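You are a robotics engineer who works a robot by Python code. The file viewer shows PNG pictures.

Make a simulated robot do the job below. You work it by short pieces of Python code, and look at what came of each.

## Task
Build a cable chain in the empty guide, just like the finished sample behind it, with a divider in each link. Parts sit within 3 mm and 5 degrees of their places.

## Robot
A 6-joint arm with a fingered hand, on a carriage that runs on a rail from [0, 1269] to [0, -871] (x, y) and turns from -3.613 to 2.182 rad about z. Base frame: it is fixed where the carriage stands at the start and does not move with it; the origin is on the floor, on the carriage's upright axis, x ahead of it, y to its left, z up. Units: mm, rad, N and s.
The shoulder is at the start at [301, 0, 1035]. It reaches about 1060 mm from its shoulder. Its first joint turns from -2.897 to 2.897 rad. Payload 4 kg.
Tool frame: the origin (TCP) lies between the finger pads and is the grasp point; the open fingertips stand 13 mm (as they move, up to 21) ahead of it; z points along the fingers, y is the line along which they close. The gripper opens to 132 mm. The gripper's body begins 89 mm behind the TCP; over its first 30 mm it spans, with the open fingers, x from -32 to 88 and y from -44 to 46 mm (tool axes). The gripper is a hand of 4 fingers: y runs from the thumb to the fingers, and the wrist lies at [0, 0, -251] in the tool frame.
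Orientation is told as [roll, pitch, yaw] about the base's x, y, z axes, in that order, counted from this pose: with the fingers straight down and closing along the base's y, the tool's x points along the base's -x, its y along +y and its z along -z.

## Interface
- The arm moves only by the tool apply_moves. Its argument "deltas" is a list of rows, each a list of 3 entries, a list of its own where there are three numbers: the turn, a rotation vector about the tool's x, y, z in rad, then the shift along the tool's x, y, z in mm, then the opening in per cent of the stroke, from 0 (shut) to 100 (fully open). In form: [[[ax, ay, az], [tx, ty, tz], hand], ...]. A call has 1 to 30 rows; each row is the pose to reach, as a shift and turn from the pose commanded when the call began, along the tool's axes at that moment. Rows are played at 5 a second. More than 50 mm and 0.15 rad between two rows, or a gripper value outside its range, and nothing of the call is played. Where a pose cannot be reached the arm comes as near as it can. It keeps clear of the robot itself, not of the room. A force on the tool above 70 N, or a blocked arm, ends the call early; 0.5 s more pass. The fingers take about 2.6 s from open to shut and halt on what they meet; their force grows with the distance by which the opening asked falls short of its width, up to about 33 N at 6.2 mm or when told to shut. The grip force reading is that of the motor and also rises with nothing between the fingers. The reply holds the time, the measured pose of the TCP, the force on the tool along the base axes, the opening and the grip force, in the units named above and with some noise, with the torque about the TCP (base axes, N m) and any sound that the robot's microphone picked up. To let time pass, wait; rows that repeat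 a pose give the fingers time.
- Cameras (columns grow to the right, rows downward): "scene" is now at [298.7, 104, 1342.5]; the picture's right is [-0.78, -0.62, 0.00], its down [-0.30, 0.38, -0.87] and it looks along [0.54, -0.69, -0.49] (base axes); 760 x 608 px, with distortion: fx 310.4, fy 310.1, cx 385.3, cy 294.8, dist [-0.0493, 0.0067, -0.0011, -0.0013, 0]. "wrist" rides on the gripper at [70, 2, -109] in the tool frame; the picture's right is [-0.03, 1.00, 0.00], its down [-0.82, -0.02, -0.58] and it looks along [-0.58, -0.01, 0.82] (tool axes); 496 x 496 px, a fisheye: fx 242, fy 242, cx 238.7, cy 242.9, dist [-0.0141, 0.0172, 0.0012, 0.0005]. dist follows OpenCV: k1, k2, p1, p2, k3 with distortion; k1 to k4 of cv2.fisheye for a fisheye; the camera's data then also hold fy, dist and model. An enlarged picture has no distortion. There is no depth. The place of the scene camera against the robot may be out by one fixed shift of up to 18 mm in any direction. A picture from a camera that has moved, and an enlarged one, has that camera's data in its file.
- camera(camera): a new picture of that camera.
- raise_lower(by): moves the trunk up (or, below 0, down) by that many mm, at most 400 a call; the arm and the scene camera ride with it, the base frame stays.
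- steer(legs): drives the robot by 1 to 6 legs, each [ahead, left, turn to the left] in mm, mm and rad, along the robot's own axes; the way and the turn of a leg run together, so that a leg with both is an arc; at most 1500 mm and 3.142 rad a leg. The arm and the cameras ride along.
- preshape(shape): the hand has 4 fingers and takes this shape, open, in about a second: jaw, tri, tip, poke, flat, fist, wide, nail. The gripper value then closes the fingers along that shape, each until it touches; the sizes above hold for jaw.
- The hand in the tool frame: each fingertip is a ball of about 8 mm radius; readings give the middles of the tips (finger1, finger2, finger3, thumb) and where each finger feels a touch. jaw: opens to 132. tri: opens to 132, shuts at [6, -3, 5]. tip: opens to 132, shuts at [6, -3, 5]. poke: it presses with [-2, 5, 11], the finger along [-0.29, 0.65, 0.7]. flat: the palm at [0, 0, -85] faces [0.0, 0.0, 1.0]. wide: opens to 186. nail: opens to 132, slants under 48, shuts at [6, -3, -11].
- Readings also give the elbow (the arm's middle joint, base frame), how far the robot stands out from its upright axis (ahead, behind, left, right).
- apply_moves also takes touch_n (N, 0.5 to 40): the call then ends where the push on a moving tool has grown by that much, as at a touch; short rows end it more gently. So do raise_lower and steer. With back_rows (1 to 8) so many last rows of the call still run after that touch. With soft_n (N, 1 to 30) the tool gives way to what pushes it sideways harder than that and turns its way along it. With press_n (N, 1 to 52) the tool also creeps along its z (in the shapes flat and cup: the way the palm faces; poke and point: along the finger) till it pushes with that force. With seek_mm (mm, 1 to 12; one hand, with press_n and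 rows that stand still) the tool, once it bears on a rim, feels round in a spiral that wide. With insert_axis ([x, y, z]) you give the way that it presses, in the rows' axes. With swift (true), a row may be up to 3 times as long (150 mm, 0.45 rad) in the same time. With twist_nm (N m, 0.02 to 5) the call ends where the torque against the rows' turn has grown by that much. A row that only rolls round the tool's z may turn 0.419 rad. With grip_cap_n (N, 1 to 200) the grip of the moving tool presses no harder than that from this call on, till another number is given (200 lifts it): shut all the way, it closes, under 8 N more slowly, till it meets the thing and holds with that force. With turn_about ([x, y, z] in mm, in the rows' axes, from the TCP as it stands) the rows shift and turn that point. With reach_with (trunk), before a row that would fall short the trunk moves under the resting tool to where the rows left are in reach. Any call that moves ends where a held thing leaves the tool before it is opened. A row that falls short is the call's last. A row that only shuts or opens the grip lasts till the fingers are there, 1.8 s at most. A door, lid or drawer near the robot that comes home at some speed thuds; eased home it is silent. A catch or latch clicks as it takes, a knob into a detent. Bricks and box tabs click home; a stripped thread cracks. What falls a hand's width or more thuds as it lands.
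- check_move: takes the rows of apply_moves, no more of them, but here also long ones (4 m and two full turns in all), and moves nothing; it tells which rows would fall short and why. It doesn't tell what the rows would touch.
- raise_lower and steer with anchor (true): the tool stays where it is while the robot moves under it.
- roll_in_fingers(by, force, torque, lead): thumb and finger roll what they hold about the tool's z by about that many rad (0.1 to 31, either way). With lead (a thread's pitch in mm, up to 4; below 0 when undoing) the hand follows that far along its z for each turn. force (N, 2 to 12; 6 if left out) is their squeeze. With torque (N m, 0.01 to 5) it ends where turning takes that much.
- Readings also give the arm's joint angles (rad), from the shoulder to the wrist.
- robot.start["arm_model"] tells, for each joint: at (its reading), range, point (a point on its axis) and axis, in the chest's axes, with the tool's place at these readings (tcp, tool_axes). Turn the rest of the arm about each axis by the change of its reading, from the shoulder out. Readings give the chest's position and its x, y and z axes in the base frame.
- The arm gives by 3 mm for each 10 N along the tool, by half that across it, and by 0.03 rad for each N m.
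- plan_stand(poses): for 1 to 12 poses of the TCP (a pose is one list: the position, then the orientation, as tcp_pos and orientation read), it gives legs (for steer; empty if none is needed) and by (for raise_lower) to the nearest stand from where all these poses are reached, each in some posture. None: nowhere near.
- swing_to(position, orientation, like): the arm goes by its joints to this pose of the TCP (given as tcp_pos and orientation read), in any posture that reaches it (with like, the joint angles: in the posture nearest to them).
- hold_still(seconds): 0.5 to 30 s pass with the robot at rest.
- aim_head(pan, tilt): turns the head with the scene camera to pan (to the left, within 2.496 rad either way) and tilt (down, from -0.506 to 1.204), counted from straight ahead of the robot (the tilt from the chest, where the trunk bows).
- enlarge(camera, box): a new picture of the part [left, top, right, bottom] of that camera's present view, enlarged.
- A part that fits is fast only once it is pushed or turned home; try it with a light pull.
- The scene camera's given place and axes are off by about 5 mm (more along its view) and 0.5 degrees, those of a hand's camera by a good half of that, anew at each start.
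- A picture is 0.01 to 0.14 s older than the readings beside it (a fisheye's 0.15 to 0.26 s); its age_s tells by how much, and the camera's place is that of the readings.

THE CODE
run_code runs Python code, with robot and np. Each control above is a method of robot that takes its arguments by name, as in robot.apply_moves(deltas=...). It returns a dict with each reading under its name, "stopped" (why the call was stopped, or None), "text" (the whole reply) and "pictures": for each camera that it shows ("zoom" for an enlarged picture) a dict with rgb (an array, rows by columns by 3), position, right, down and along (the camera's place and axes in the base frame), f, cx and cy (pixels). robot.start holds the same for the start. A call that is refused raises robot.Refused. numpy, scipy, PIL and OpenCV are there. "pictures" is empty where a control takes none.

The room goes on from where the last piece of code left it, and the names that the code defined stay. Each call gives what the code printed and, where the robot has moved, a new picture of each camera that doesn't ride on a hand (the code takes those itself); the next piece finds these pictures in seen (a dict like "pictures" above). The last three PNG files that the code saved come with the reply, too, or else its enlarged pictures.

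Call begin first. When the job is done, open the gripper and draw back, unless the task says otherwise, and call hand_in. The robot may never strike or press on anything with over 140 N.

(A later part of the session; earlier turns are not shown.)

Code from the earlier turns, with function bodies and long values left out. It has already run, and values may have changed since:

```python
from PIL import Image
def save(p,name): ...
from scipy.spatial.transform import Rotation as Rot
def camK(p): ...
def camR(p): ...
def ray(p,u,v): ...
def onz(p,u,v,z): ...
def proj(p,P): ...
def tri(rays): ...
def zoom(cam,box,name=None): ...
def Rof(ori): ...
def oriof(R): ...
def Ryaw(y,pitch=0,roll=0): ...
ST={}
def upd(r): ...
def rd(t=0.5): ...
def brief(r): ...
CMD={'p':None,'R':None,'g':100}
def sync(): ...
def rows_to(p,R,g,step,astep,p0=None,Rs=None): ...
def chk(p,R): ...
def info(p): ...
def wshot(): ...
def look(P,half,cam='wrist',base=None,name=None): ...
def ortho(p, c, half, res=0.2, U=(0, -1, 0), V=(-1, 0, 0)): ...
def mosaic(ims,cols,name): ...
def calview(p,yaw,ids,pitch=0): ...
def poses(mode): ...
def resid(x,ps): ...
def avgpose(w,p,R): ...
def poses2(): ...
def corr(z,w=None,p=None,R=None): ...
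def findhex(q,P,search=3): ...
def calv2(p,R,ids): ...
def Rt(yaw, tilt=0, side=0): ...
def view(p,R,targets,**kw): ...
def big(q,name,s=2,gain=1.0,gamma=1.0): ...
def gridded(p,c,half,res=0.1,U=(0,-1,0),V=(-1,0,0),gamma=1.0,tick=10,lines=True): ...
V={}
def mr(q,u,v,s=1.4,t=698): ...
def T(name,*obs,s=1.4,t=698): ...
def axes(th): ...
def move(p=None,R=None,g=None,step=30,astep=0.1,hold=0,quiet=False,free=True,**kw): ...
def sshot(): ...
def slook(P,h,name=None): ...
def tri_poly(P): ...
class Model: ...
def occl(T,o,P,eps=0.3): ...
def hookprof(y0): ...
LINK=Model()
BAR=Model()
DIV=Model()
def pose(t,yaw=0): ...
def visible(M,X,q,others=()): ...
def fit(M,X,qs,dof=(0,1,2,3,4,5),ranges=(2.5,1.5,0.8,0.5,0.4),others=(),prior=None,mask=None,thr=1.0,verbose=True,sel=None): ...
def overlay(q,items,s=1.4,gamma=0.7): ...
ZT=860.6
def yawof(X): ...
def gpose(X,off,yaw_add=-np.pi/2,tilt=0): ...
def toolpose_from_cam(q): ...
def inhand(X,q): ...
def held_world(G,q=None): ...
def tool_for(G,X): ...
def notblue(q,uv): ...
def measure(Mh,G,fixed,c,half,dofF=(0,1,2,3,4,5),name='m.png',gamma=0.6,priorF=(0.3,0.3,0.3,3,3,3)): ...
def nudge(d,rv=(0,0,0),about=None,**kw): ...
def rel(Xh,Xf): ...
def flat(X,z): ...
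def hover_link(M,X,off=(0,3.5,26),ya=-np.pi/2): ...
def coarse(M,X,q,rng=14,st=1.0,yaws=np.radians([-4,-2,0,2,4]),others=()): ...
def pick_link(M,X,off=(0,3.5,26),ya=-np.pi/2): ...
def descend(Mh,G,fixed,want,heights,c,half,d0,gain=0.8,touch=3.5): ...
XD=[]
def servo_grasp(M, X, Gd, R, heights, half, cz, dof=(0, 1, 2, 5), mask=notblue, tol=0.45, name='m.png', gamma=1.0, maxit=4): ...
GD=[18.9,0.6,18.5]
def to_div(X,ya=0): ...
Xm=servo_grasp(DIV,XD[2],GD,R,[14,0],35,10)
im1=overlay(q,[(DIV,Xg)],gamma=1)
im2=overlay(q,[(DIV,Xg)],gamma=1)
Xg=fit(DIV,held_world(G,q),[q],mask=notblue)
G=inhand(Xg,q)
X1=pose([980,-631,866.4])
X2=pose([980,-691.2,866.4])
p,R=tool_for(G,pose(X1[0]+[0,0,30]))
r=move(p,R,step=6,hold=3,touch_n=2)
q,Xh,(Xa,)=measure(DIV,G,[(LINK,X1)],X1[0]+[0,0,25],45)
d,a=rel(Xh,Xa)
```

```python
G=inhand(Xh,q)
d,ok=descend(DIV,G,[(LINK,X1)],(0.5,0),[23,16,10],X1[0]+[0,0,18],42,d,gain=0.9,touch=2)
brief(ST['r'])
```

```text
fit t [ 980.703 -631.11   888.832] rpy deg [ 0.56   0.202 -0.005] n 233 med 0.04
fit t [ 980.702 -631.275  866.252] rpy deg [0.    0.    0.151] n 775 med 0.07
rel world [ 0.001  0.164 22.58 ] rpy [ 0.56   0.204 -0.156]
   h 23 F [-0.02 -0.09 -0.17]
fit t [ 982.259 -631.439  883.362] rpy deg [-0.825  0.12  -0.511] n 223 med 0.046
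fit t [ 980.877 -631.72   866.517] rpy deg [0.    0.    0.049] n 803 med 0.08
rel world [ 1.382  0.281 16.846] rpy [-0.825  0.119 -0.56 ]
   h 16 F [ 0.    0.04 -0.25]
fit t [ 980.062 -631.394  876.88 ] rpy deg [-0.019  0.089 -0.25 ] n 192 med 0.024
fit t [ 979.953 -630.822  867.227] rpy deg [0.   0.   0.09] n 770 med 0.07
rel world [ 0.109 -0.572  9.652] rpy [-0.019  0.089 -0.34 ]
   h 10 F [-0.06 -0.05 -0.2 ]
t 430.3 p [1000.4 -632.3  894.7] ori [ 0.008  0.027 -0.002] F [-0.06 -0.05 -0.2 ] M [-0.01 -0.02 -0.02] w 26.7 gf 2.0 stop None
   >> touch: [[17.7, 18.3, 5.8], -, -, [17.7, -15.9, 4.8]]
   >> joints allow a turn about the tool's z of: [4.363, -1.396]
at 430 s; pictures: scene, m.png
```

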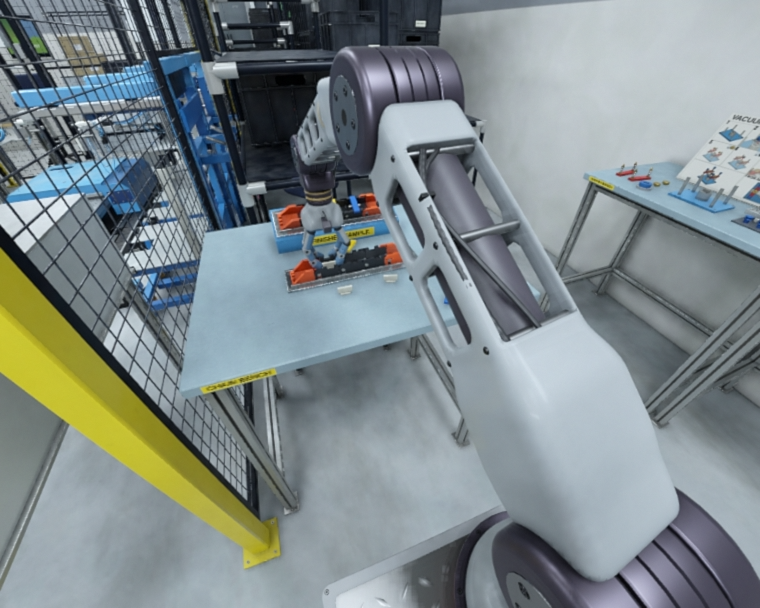

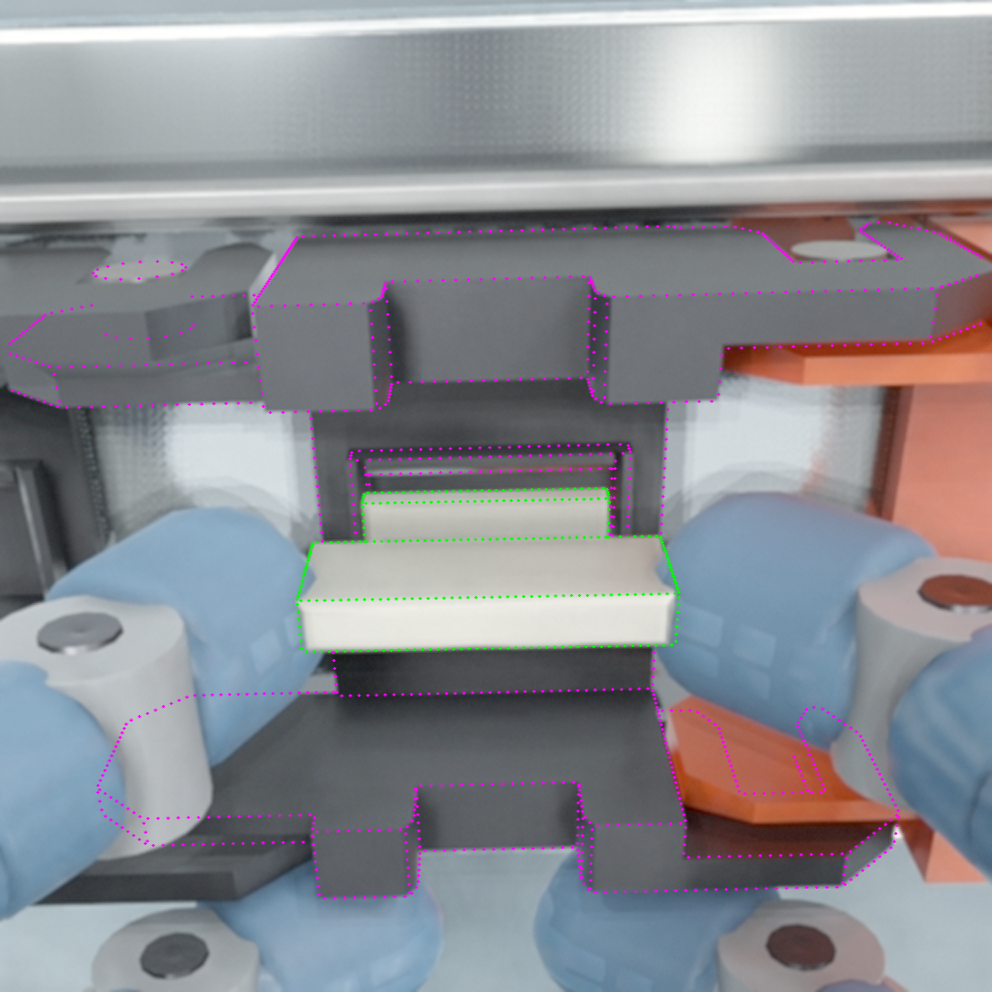

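```python
d,ok=descend(DIV,G,[(LINK,X1)],(0,0),[7.3],X1[0]+[0,0,15],38,d,gain=0.9,touch=2)
if ok and max(abs(d[0]),abs(d[1]))<0.5:
    r=nudge([-d[0]*0.5,-d[1]*0.5,-6.5],step=0.6,touch_n=2)
    q,Xh,(Xa,)=measure(DIV,G,[(LINK,X1)],X1[0]+[0,0,15],38); d,a=rel(Xh,Xa)
```

```text
fit t [ 981.227 -631.131  872.954] rpy deg [1.242 0.188 0.176] n 214 med 0.027
fit t [ 980.52  -631.789  866.341] rpy deg [0.    0.    0.086] n 711 med 0.061
rel world [0.707 0.657 6.613] rpy [1.242 0.19  0.091]
   h 7.3 F [ 0.28 -0.02  0.16]
at 432 s; pictures: scene, m.png
```

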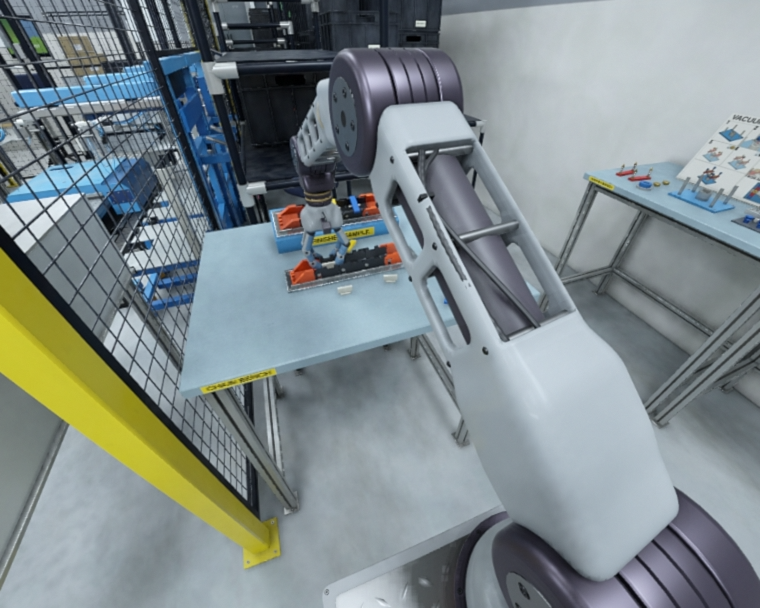

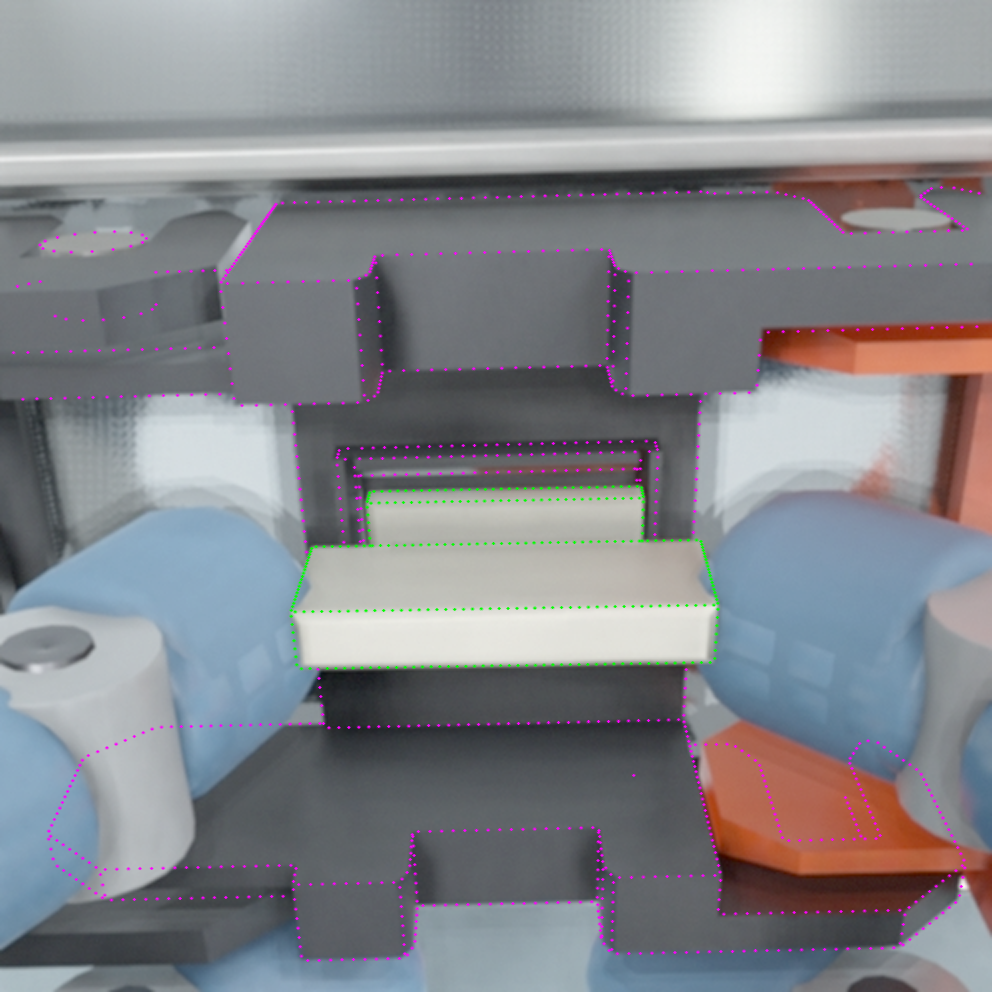

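```python
for it in range(4):
    r=nudge([-d[0]*0.6,-d[1]*0.6,0],step=1,quiet=True)
    q,Xh,(Xa,)=measure(DIV,G,[(LINK,X1)],X1[0]+[0,0,15],38); d,a=rel(Xh,Xa)
    if max(abs(d[0]),abs(d[1]))<0.4: break
if max(abs(d[0]),abs(d[1]))<0.5:
    r=nudge([0,0,-5.5],step=0.6,touch_n=2)
    q,Xh,(Xa,)=measure(DIV,G,[(LINK,X1)],X1[0]+[0,0,15],38); d,a=rel(Xh,Xa)
```

```text
fit t [ 981.227 -631.133  872.847] rpy deg [ 0.462  0.171 -0.002] n 215 med 0.027
fit t [ 980.513 -631.784  866.253] rpy deg [0.    0.    0.116] n 706 med 0.061
rel world [0.714 0.651 6.594] rpy [ 0.461  0.172 -0.118]
fit t [ 980.27  -630.928  874.178] rpy deg [ 0.551  0.019 -0.113] n 227 med 0.03
fit t [ 980.04  -630.764  867.272] rpy deg [0.    0.    0.013] n 702 med 0.057
rel world [ 0.23  -0.165  6.906] rpy [ 0.551  0.019 -0.126]
t 436.3 p [ 999.9 -634.   888.3] ori [ 0.008  0.027 -0.004] F [ 0.6 -0.2  1.9] M [-0.01  0.03 -0.03] w 25.2 gf 5.4 stop stopped in row 10: the force on the tool changed by as much as was asked; the commanded pose now lies on the row's line, as far along as the tool got
   >> touch: [[17.9, 17.6, 4.8], -, -, [17.0, -16.2, 4.8]]
   >> joints allow a turn about the tool's z of: [4.363, -1.396]
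   >> stopped in row 10: the force on the tool changed by as much as was asked; the commanded pose now lies on the row's line, as far along as the tool got
fit t [ 979.44  -631.878  871.37 ] rpy deg [ 2.744 -0.587  1.053] n 215 med 0.024
fit t [ 979.977 -631.588  867.061] rpy deg [ 0.     0.    -0.091] n 657 med 0.053
rel world [-0.537 -0.29   4.308] rpy [ 2.743 -0.591  1.144]
at 436 s; pictures: scene, m.png
```

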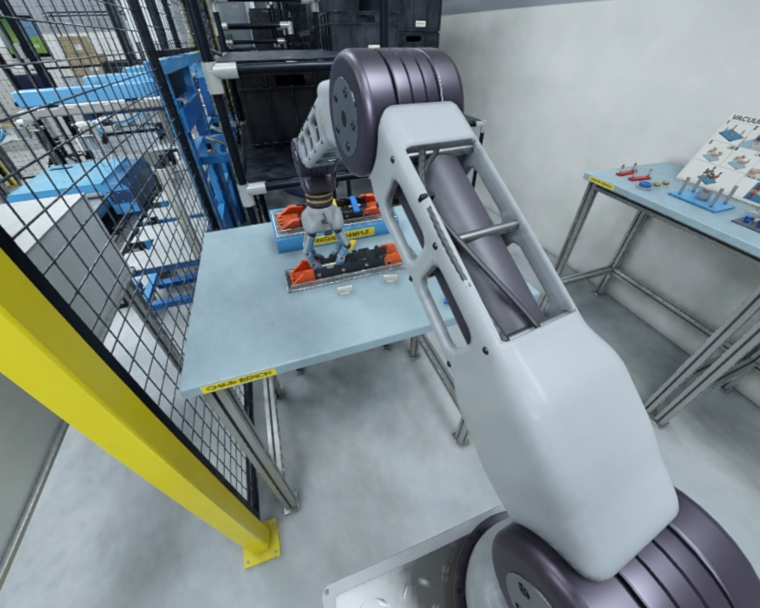

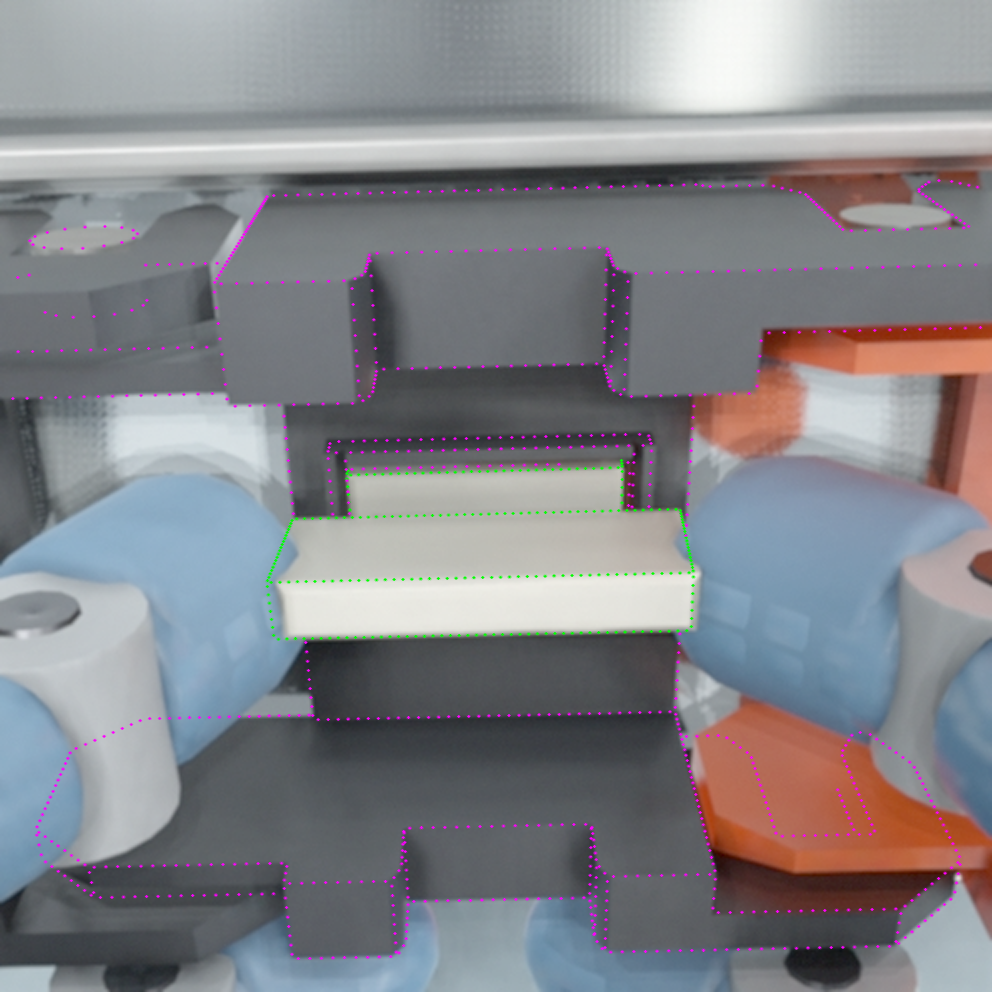

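```python
wshot(); qq=corr(look(X1[0]+[0,0,10],26))
Xa=fit(LINK,Xa,[q],dof=(0,1,2,5),mask=notblue,others=[(DIV,Xh)])
for z in (3,4.5,6):
    Xd=fit(DIV,(Xa[0]+[0,0,z],Xa[1]),[qq],others=[(LINK,Xa)],ranges=(1.5,1,0.6,0.4,0.3)); rel(Xd,Xa)
Xd=fit(DIV,(Xa[0]+[0,0,3],Xa[1]),[qq],others=[(LINK,Xa)],ranges=(1.5,1,0.6,0.4,0.3))
mosaic([big(qq,None,1.6,gamma=0.6),overlay(qq,[(DIV,Xd),(LINK,Xa)],s=1.6,gamma=0.6)],2,'m.png')
sshot(); slook(X1[0]+[0,0,15],40,'z.png')
```

```text
fit t [ 979.975 -631.588  867.067] rpy deg [ 0.     0.    -0.098] n 649 med 0.053
fit t [ 979.625 -631.976  870.866] rpy deg [ 0.253 -0.319  0.027] n 239 med 0.031
rel world [-0.35  -0.388  3.799] rpy [ 0.252 -0.319  0.125]
fit t [ 979.625 -631.976  870.865] rpy deg [ 0.249 -0.318  0.025] n 239 med 0.031
rel world [-0.35  -0.388  3.798] rpy [ 0.248 -0.319  0.123]
fit t [ 979.624 -631.976  870.867] rpy deg [ 0.255 -0.319  0.027] n 239 med 0.031
rel world [-0.35  -0.388  3.801] rpy [ 0.255 -0.32   0.126]
fit t [ 979.625 -631.976  870.866] rpy deg [ 0.253 -0.319  0.027] n 239 med 0.031
at 436 s; pictures: m.png, z.png
```

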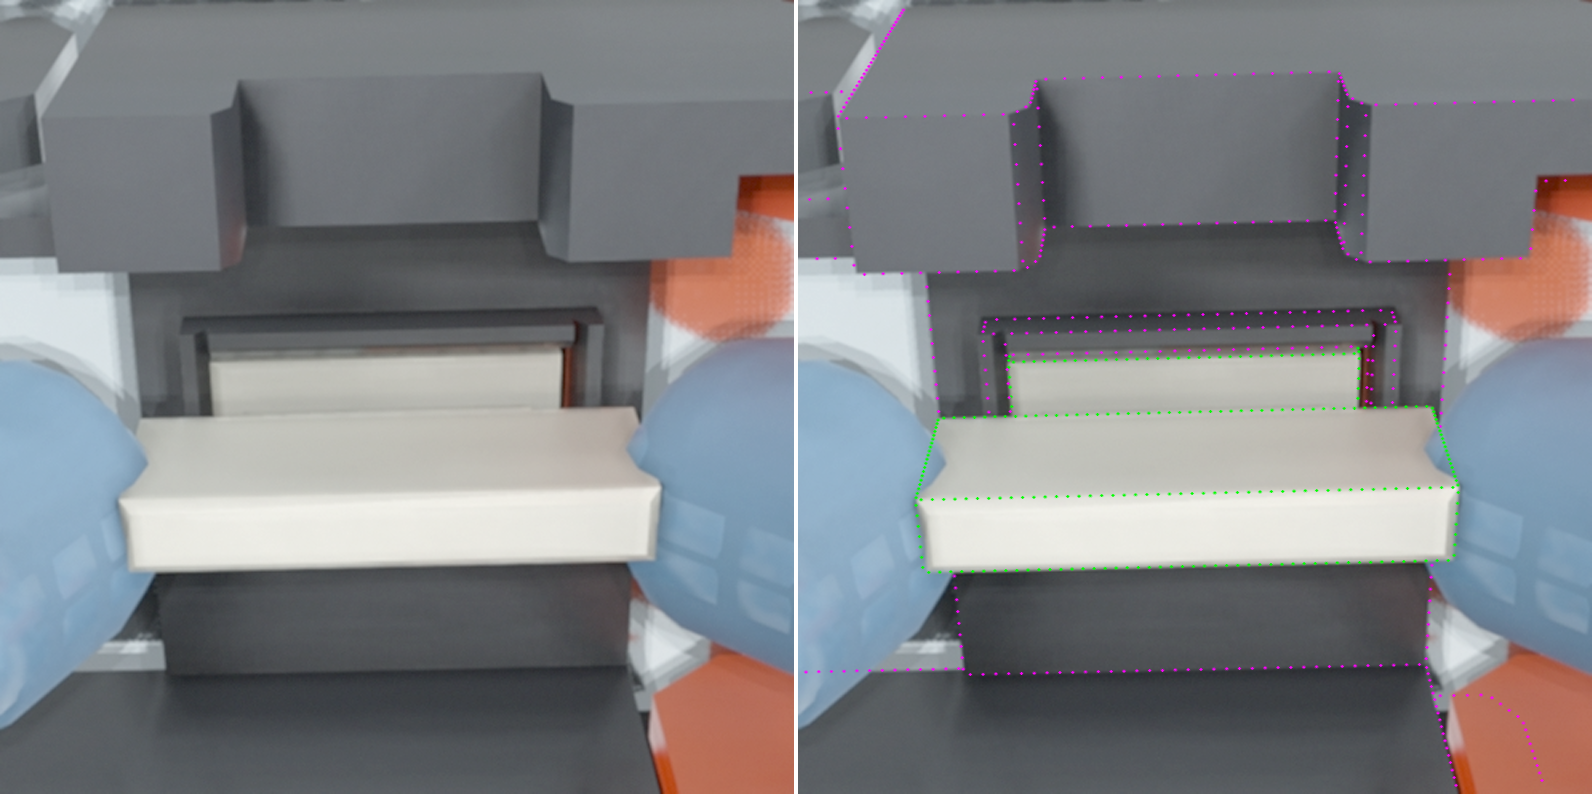

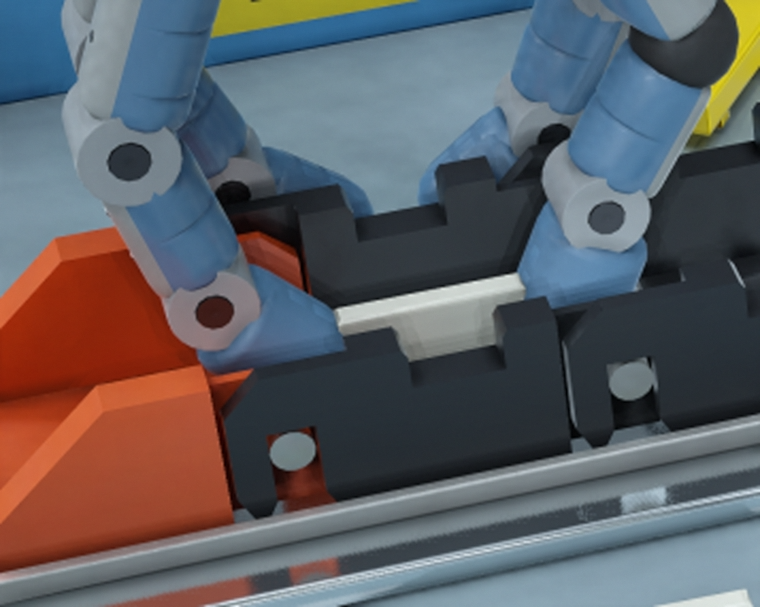

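```python
def fit_seated(Xl,qs,others=()):
    Xl2=fit(LINK,Xl,qs,dof=(0,1,2,5),mask=notblue,others=[(DIV,(Xl[0]+[0,0,3.5],Xl[1]))]+list(others),ranges=(2,1.2,0.8,0.5,0.4))
    Xd=fit(DIV,(Xl2[0]+[0,0,3.5],Xl2[1]),qs,others=[(LINK,Xl2)]+list(others),ranges=(1.5,1,0.6,0.4,0.3)); rel(Xd,Xl2); return Xl2,Xd
r=nudge([0.2,0.2,-2.5],step=0.5,touch_n=4)
wshot(); q=corr(look(X1[0]+[0,0,15],36)); Xa,Xd=fit_seated(Xa,[q])
im1=overlay(q,[(DIV,Xd),(LINK,Xa)],s=1.4,gamma=0.6)
# the sample's middle link
P,e=tri([mr(V['S_top2'],272,899),mr(V['S_f2'],1124,675)]); print(P,e)
P2,e=tri([mr(V['S_top2'],391,1329),mr(V['S_f2'],1014,305)]); print(P2,e)
c=(P+P2)/2; XS=pose([c[0],c[1],c[2]-31]); XSb=pose([c[0],c[1],c[2]-8])
for k in ['S_top2','S_f2']:
    Xb=fit(BAR,XSb,[V[k]],dof=(0,1,2,5),others=[(LINK,XS)])
    Xl,Xd=fit_seated(XS,[V[k]],others=[(BAR,Xb)]); rel(Xb,Xl)
mosaic([im1,overlay(V['S_f2'],[(DIV,Xd),(LINK,Xl),(BAR,Xb)],s=1.4,gamma=0.6)],2,'m.png')
```

```text
t 438.4 p [ 998.5 -633.4  885.2] ori [ 0.008  0.027 -0.002] F [-0.41 -0.26  2.32] M [-0.01  0.01 -0.03] w 26.8 gf 3.6 stop None
   >> touch: [[18.2, 18.9, 5.2], -, -, [17.7, -15.2, 5.7]]
   >> joints allow a turn about the tool's z of: [4.363, -1.396]
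fit t [ 979.421 -631.122  866.18 ] rpy deg [ 0.     0.    -0.021] n 626 med 0.048
fit t [ 979.249 -630.718  869.765] rpy deg [ 0.067 -0.297  0.173] n 223 med 0.028
rel world [-0.172  0.405  3.586] rpy [ 0.067 -0.297  0.194]
[1178.576 -683.374  970.497] [0.08, 0.08]
[1129.258 -699.271  946.582] [0.2, 0.2]
fit t [1152.42  -690.915  953.988] rpy deg [ 0.     0.    -0.558] n 166 med 0.056
fit t [1152.72  -691.449  934.063] rpy deg [ 0.     0.    -0.149] n 360 med 0.103
fit t [1153.352 -692.436  933.104] rpy deg [-5.222 -0.437 -0.149] n 56 med 0.038
rel world [ 0.632 -0.987 -0.959] rpy [-5.223 -0.423 -0.001]
rel world [-0.3    0.535 19.925] rpy [ 0.     0.    -0.409]
fit t [1148.366 -691.073  956.006] rpy deg [ 0.     0.    -0.012] n 181 med 0.032
fit t [1153.625 -691.479  927.346] rpy deg [ 0.     0.    -0.011] n 239 med 0.114
fit t [1159.232 -691.636  927.326] rpy deg [-2.506 -6.563 -2.743] n 56 med 0.069
rel world [ 5.607 -0.158 -0.019] rpy [-2.507 -6.562 -2.733]
rel world [-5.259  0.406 28.661] rpy [ 0.     0.    -0.002]
at 438 s; pictures: scene, m.png
```

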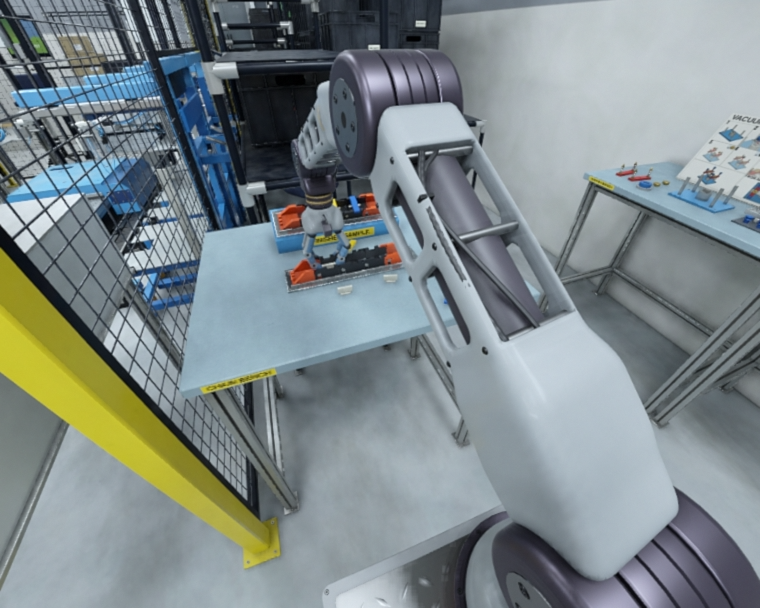

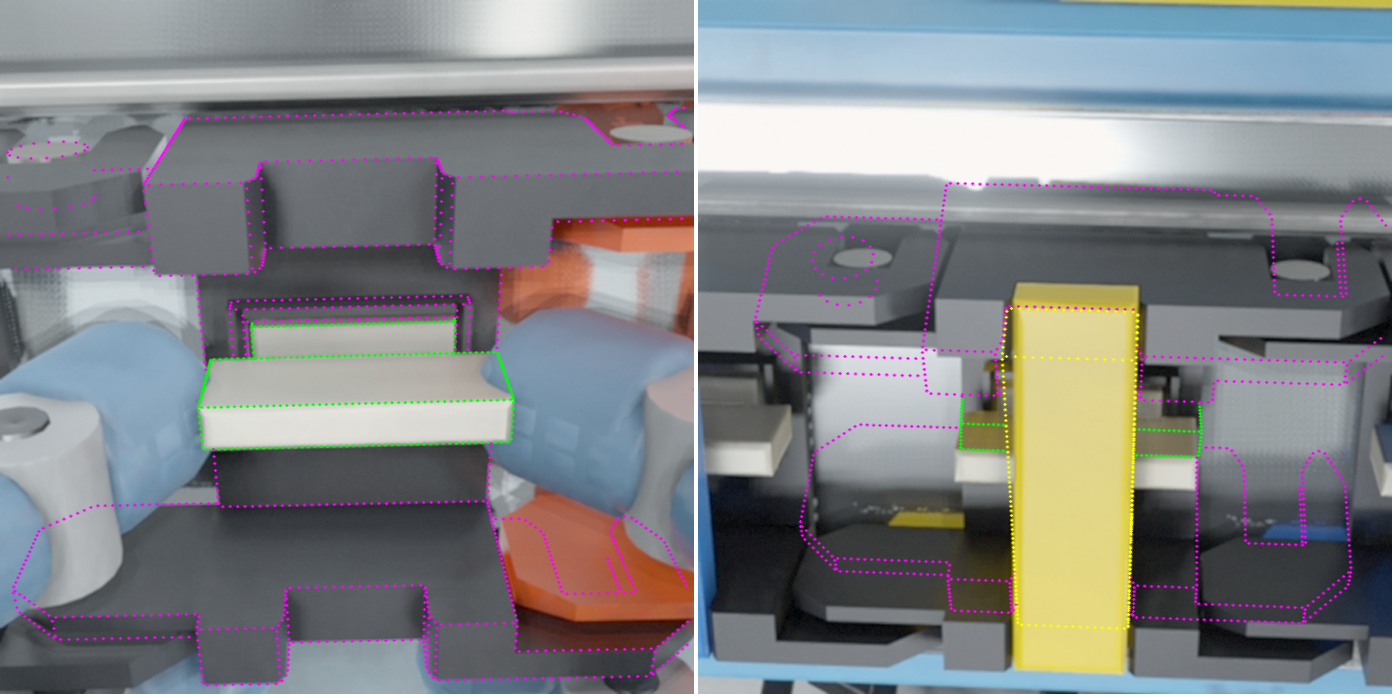

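```python
Rs=Rot.from_euler('y',-np.arctan2(P[2]-P2[2],P[0]-P2[0])).as_matrix()
XS=(c-Rs@[0,0,31],Rs); qs=[V['S_top2'],V['S_f2']]
Xb=fit(BAR,(c-Rs@[0,0,8],Rs),qs,others=[(LINK,XS)])
Xl=fit(LINK,XS,qs,others=[(BAR,Xb),(DIV,(XS[0]+Rs@[0,0,3.5],Rs))],mask=notblue)
for q in qs:
    Xl1=fit(LINK,Xl,[q],others=[(BAR,Xb),(DIV,(XS[0]+Rs@[0,0,3.5],Rs))],mask=notblue,dof=(0,1,2),verbose=False)
    Xd1=fit(DIV,(Xl1[0]+Xl1[1]@[0,0,3.5],Xl1[1]),[q],others=[(BAR,Xb),(LINK,Xl1)],dof=(0,1,2),verbose=False); Xb1=fit(BAR,Xb,[q],others=[(LINK,Xl1)],dof=(0,1,2),verbose=False)
    print('div',Xl[1].T@(Xd1[0]-Xl1[0]),'bar',Xl[1].T@(Xb1[0]-Xl1[0]))
Xd=fit(DIV,(Xl[0]+Xl[1]@[0,0,3.5],Xl[1]),qs,others=[(BAR,Xb),(LINK,Xl)],dof=(0,1,2))
print('sample: div',Xl[1].T@(Xd[0]-Xl[0]),'bar',Xl[1].T@(Xb[0]-Xl[0]))
mosaic([overlay(q,[(DIV,Xd),(LINK,Xl),(BAR,Xb)],s=1.4,gamma=0.6) for q in qs],2,'g.png')
r=nudge([0,0,0.8],quiet=True)
r=move(g=30,hold=7,free=False); print(r['fingertips'])
r=nudge([0.8,0,8],step=2,touch_n=2)
r=nudge([0,0,32],step=5,touch_n=2); sync()
wshot(); q=corr(look(X1[0]+[0,0,15],36)); Xa,Xd=fit_seated(X1,[q])
Image.fromarray(overlay(q,[(DIV,Xd),(LINK,Xa)],s=1.6,gamma=0.6)).save('m.png')
```

```text
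fit t [1157.513 -691.08   950.839] rpy deg [  0.137 -23.71    0.027] n 425 med 0.066
fit t [1167.37  -691.241  930.087] rpy deg [  0.096 -25.137  -0.044] n 1318 med 0.095
div [-0.02   0.034  3.728] bar [ 0.324  0.206 25.133]
div [0.287 0.048 3.128] bar [-1.454  0.243 24.901]
fit t [1165.766 -691.184  933.513] rpy deg [  0.096 -25.137  -0.044] n 291 med 0.058
sample: div [0.003 0.062 3.783] bar [-0.109  0.192 22.974]
t 442.1 p [ 998.6 -633.4  885.2] ori [ 0.008  0.027 -0.002] F [ 0.18 -0.08  0.3 ] M [-0.02 -0.01  0.  ] w 41.1 gf 0.0 stop None
   >> joints allow a turn about the tool's z of: [4.363, -1.396]
[[17.8, 28.1, 5.5], [-18.0, 28.6, 4.7], [-17.4, -26.2, 4.8], [18.2, -27.9, 5.1]]
t 443.7 p [1000.8 -631.9  893. ] ori [ 0.008  0.027 -0.004] F [-0.23  0.17 -0.15] M [-0.04  0.    0.  ] w 41.1 gf 0.0 stop None
   >> joints allow a turn about the tool's z of: [4.363, -1.396]
t 445.7 p [ 999.8 -631.2  924.3] ori [ 0.008  0.027 -0.004] F [0.07 0.05 0.15] M [-0.03  0.02  0.01] w 41.1 gf 0.1 stop None
   >> joints allow a turn about the tool's z of: [4.363, -1.396]
fit t [ 979.675 -630.785  866.243] rpy deg [ 0.     0.    -0.035] n 715 med 0.064
fit t [ 979.364 -630.531  870.481] rpy deg [ 0.17  -0.273 -0.039] n 243 med 0.02
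rel world [-0.311  0.253  4.239] rpy [ 0.17  -0.273 -0.004]
at 446 s; pictures: scene, g.png, m.png
```

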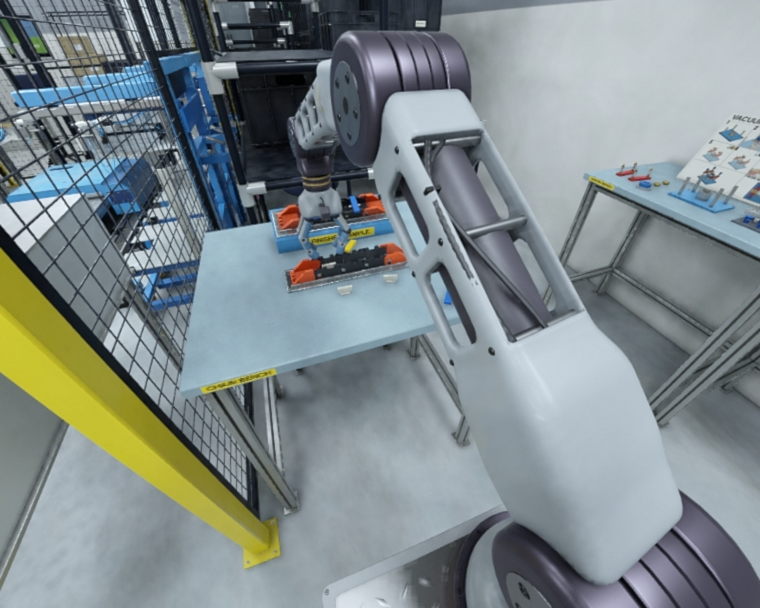

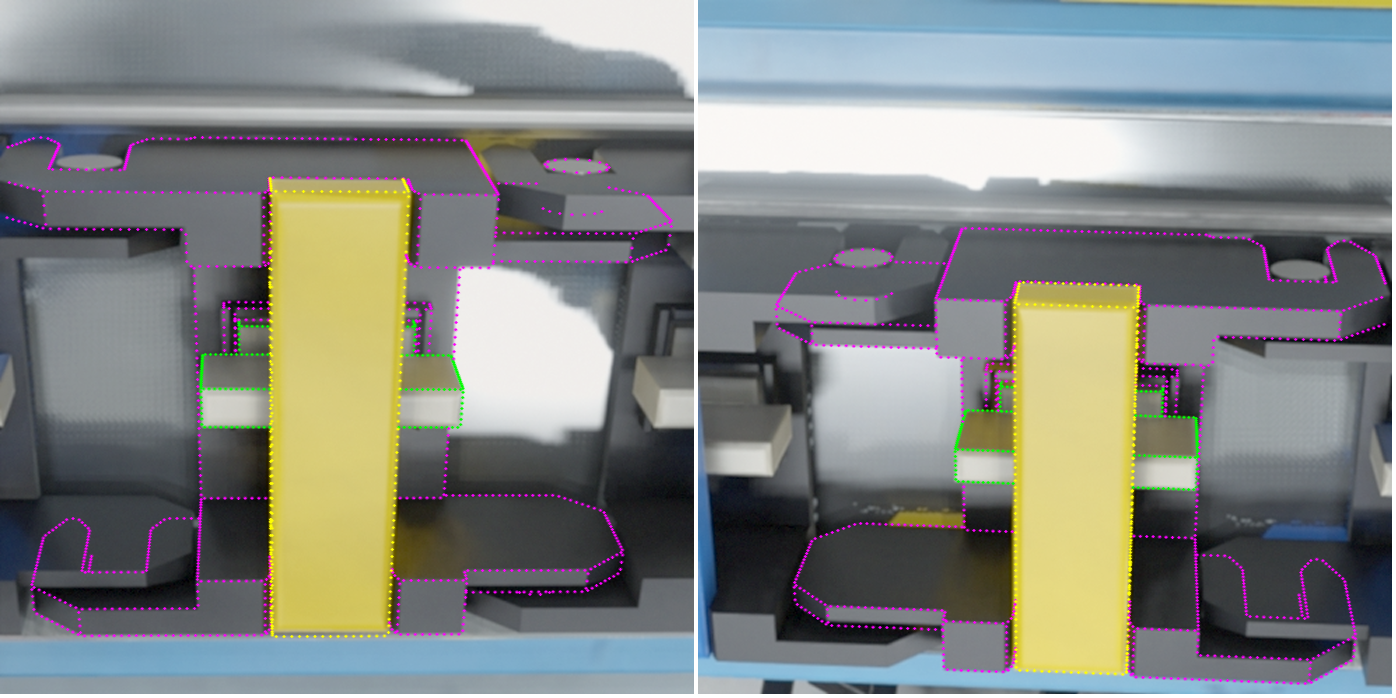

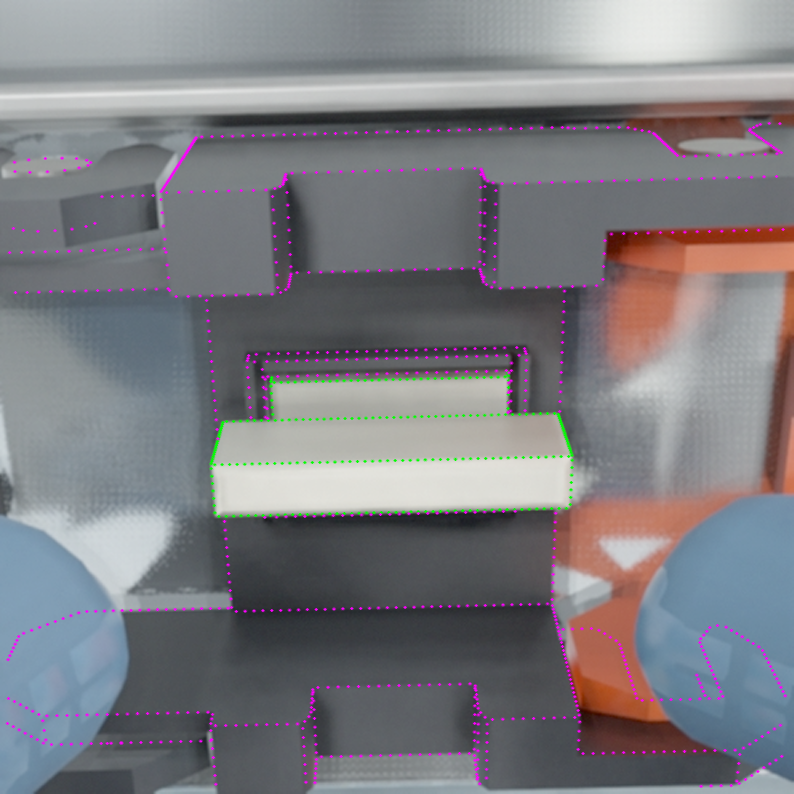

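```python
def grab_div(X,R):
    Xm=servo_grasp(DIV,X,GD,R,[14,0],35,10,maxit=5,tol=0.5)
    return Xm
def close_div(Xm):
    r=move(g=20,hold=12,grip_cap_n=6,free=False); print(r['fingertips'])
    wshot(); q=corr(look(Xm[0]+[0,0,10],35)); Xg=fit(DIV,Xm,[q],mask=notblue); G=inhand(Xg,q)
    r=nudge([0,0,20],step=5)
    wshot(); q=corr(look(Xm[0]+[0,0,30],35)); Xg=fit(DIV,held_world(G,q),[q],mask=notblue); G=inhand(Xg,q); print(G[0])
    Image.fromarray(overlay(q,[(DIV,Xg)],gamma=1)).save('g.png'); return G
nudge([0,0,25],quiet=True); sync()
R=to_div(XD[0])
Xm=grab_div(flat(XD[0],ZT),R); brief(ST['r'])
```

```text
h 14 err [ -1.181  -0.962 -14.992] part [ 889.443 -649.028  859.704] -2.16 tool yaw -1.97
h 0 err [  0.414   0.59  -13.456] part [ 889.583 -648.12   861.745] -2.32 tool yaw -1.94
h 0 err [ 0.286  0.659 -0.024] part [ 889.843 -648.479  860.803] -2.33 tool yaw -1.96
h 0 err [-0.074 -0.277  0.131] part [ 890.373 -648.767  860.524] -2.25 tool yaw -1.95
t 453.2 p [ 908.7 -649.3  879. ] ori [ 0.001 -0.004 -0.034] F [-0.01 -0.27  0.45] M [ 0.01  0.   -0.01] w 42.0 gf 0.1 stop None
   >> joints allow a turn about the tool's z of: [4.363, -1.571]
at 453 s; pictures: scene, m.png
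```

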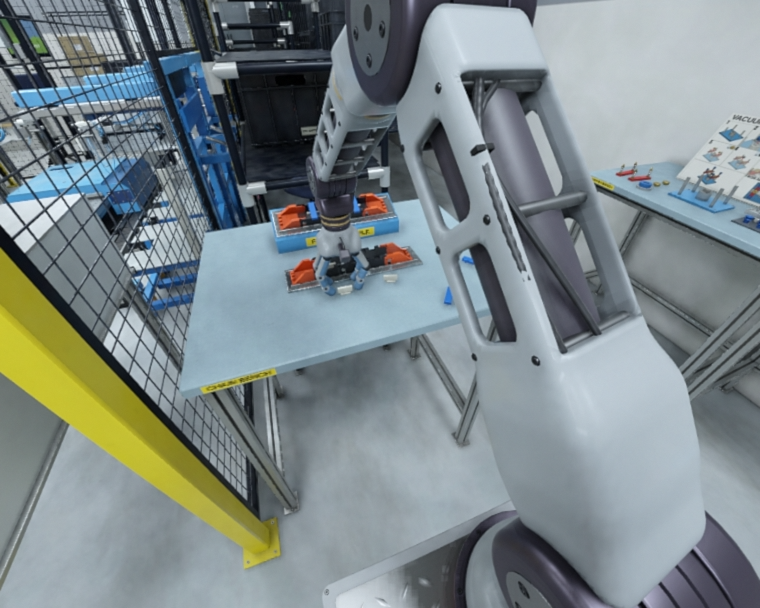

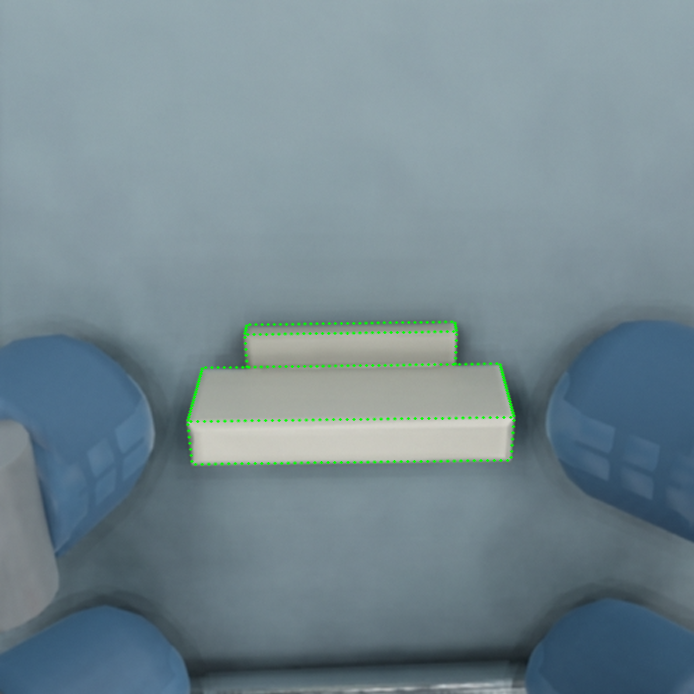

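```python
G=close_div(Xm)
assert abs(G[0][2]-18.5)<2.5
def over_link(G,XL):
    nudge([0,0,50],step=10,quiet=True); 
    p,R=tool_for(G,pose(XL[0]+[0,0,65])); print(p,oriof(R))
    move(p,R,step=15,quiet=True)
    p,R=tool_for(G,pose(XL[0]+[0,0,32]))
    r=move(p,R,step=6,hold=3,touch_n=2)
    q,Xh,(Xa,)=measure(DIV,G,[(LINK,XL)],XL[0]+[0,0,25],45); d,a=rel(Xh,Xa); return inhand(Xh,q),d,Xa
G,d,Xa=over_link(G,X2)
d,ok=descend(DIV,G,[(LINK,X2)],(0.7,0),[24,16,10],X2[0]+[0,0,18],42,d,gain=0.8,touch=2)
brief(ST['r'])
```

```text
t 456.9 p [ 908.7 -649.3  879.1] ori [ 0.001 -0.004 -0.034] F [-0.05 -0.07 -0.04] M [0. 0. 0.] w 26.7 gf 1.1 stop None
   >> touch: [[17.9, 18.4, 5.1], -, -, [18.2, -15.4, 6.4]]
   >> joints allow a turn about the tool's z of: [4.363, -1.571]
[[17.4, 24.0, 5.2], [-18.1, 20.6, 5.7], [-18.0, -19.4, 4.4], [18.1, -22.0, 5.6]]
fit t [ 890.525 -647.675  860.841] rpy deg [-1.255 -1.083 -2.419] n 232 med 0.054
t 458.6 p [ 908.5 -649.4  899.3] ori [ 0.001 -0.004 -0.034] F [-0.26  0.05 -0.06] M [ 0.03  0.02 -0.02] w 26.3 gf 4.6 stop None
   >> touch: [[18.8, 18.1, 4.7], -, -, [17.4, -15.9, 6.3]]
   >> joints allow a turn about the tool's z of: [4.363, -1.571]
fit t [ 889.962 -647.796  880.881] rpy deg [-1.151 -1.71  -2.2  ] n 237 med 0.064
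[18.723  1.419 18.118]
[ 999.197 -692.907  948.989] [0.021 0.026 0.005]
t 464.8 p [ 998.3 -692.5  915.7] ori [0.019 0.029 0.001] F [-0.01 -0.17 -0.08] M [ 0.   -0.01 -0.02] w 26.1 gf 2.0 stop None
   >> touch: [[18.0, 18.8, 4.6], -, -, [17.1, -15.8, 5.7]]
   >> joints allow a turn about the tool's z of: [4.538, -1.396]
fit t [ 978.512 -691.732  899.185] rpy deg [-0.392  0.338 -0.291] n 224 med 0.054
fit t [ 980.238 -691.609  866.046] rpy deg [0.    0.    0.134] n 761 med 0.076
rel world [-1.726 -0.123 33.139] rpy [-0.392  0.337 -0.424]
fit t [ 981.402 -691.462  891.281] rpy deg [3.233 0.459 1.077] n 225 med 0.05
fit t [ 980.609 -691.608  866.782] rpy deg [0.    0.    0.123] n 752 med 0.065
rel world [ 0.793  0.146 24.499] rpy [3.232 0.466 0.954]
   h 24 F [-0.18 -0.23 -0.14]
fit t [ 979.29  -691.407  881.165] rpy deg [3.267 0.537 0.981] n 223 med 0.053
fit t [ 979.254 -691.577  866.182] rpy deg [0.    0.    0.031] n 777 med 0.062
rel world [ 0.035  0.169 14.983] rpy [3.266 0.538 0.951]
   h 16 F [ 0.25  0.01 -0.11]
fit t [ 982.151 -691.887  877.217] rpy deg [-0.853  0.697 -0.44 ] n 223 med 0.043
fit t [ 981.071 -691.414  867.004] rpy deg [0.   0.   0.09] n 775 med 0.066
rel world [ 1.079 -0.473 10.213] rpy [-0.854  0.696 -0.53 ]
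   h 10 F [ 0.02 -0.13 -0.03]
t 470.9 p [1001.6 -693.5  893.6] ori [0.019 0.029 0.001] F [ 0.02 -0.13 -0.03] M [-0.03 -0.02  0.03] w 27.9 gf 5.3 stop None
   >> touch: [[16.9, 17.8, 5.0], -, -, [17.9, -16.0, 4.8]]
   >> joints allow a turn about the tool's z of: [4.538, -1.396]
at 471 s; pictures: scene, g.png, m.png
```

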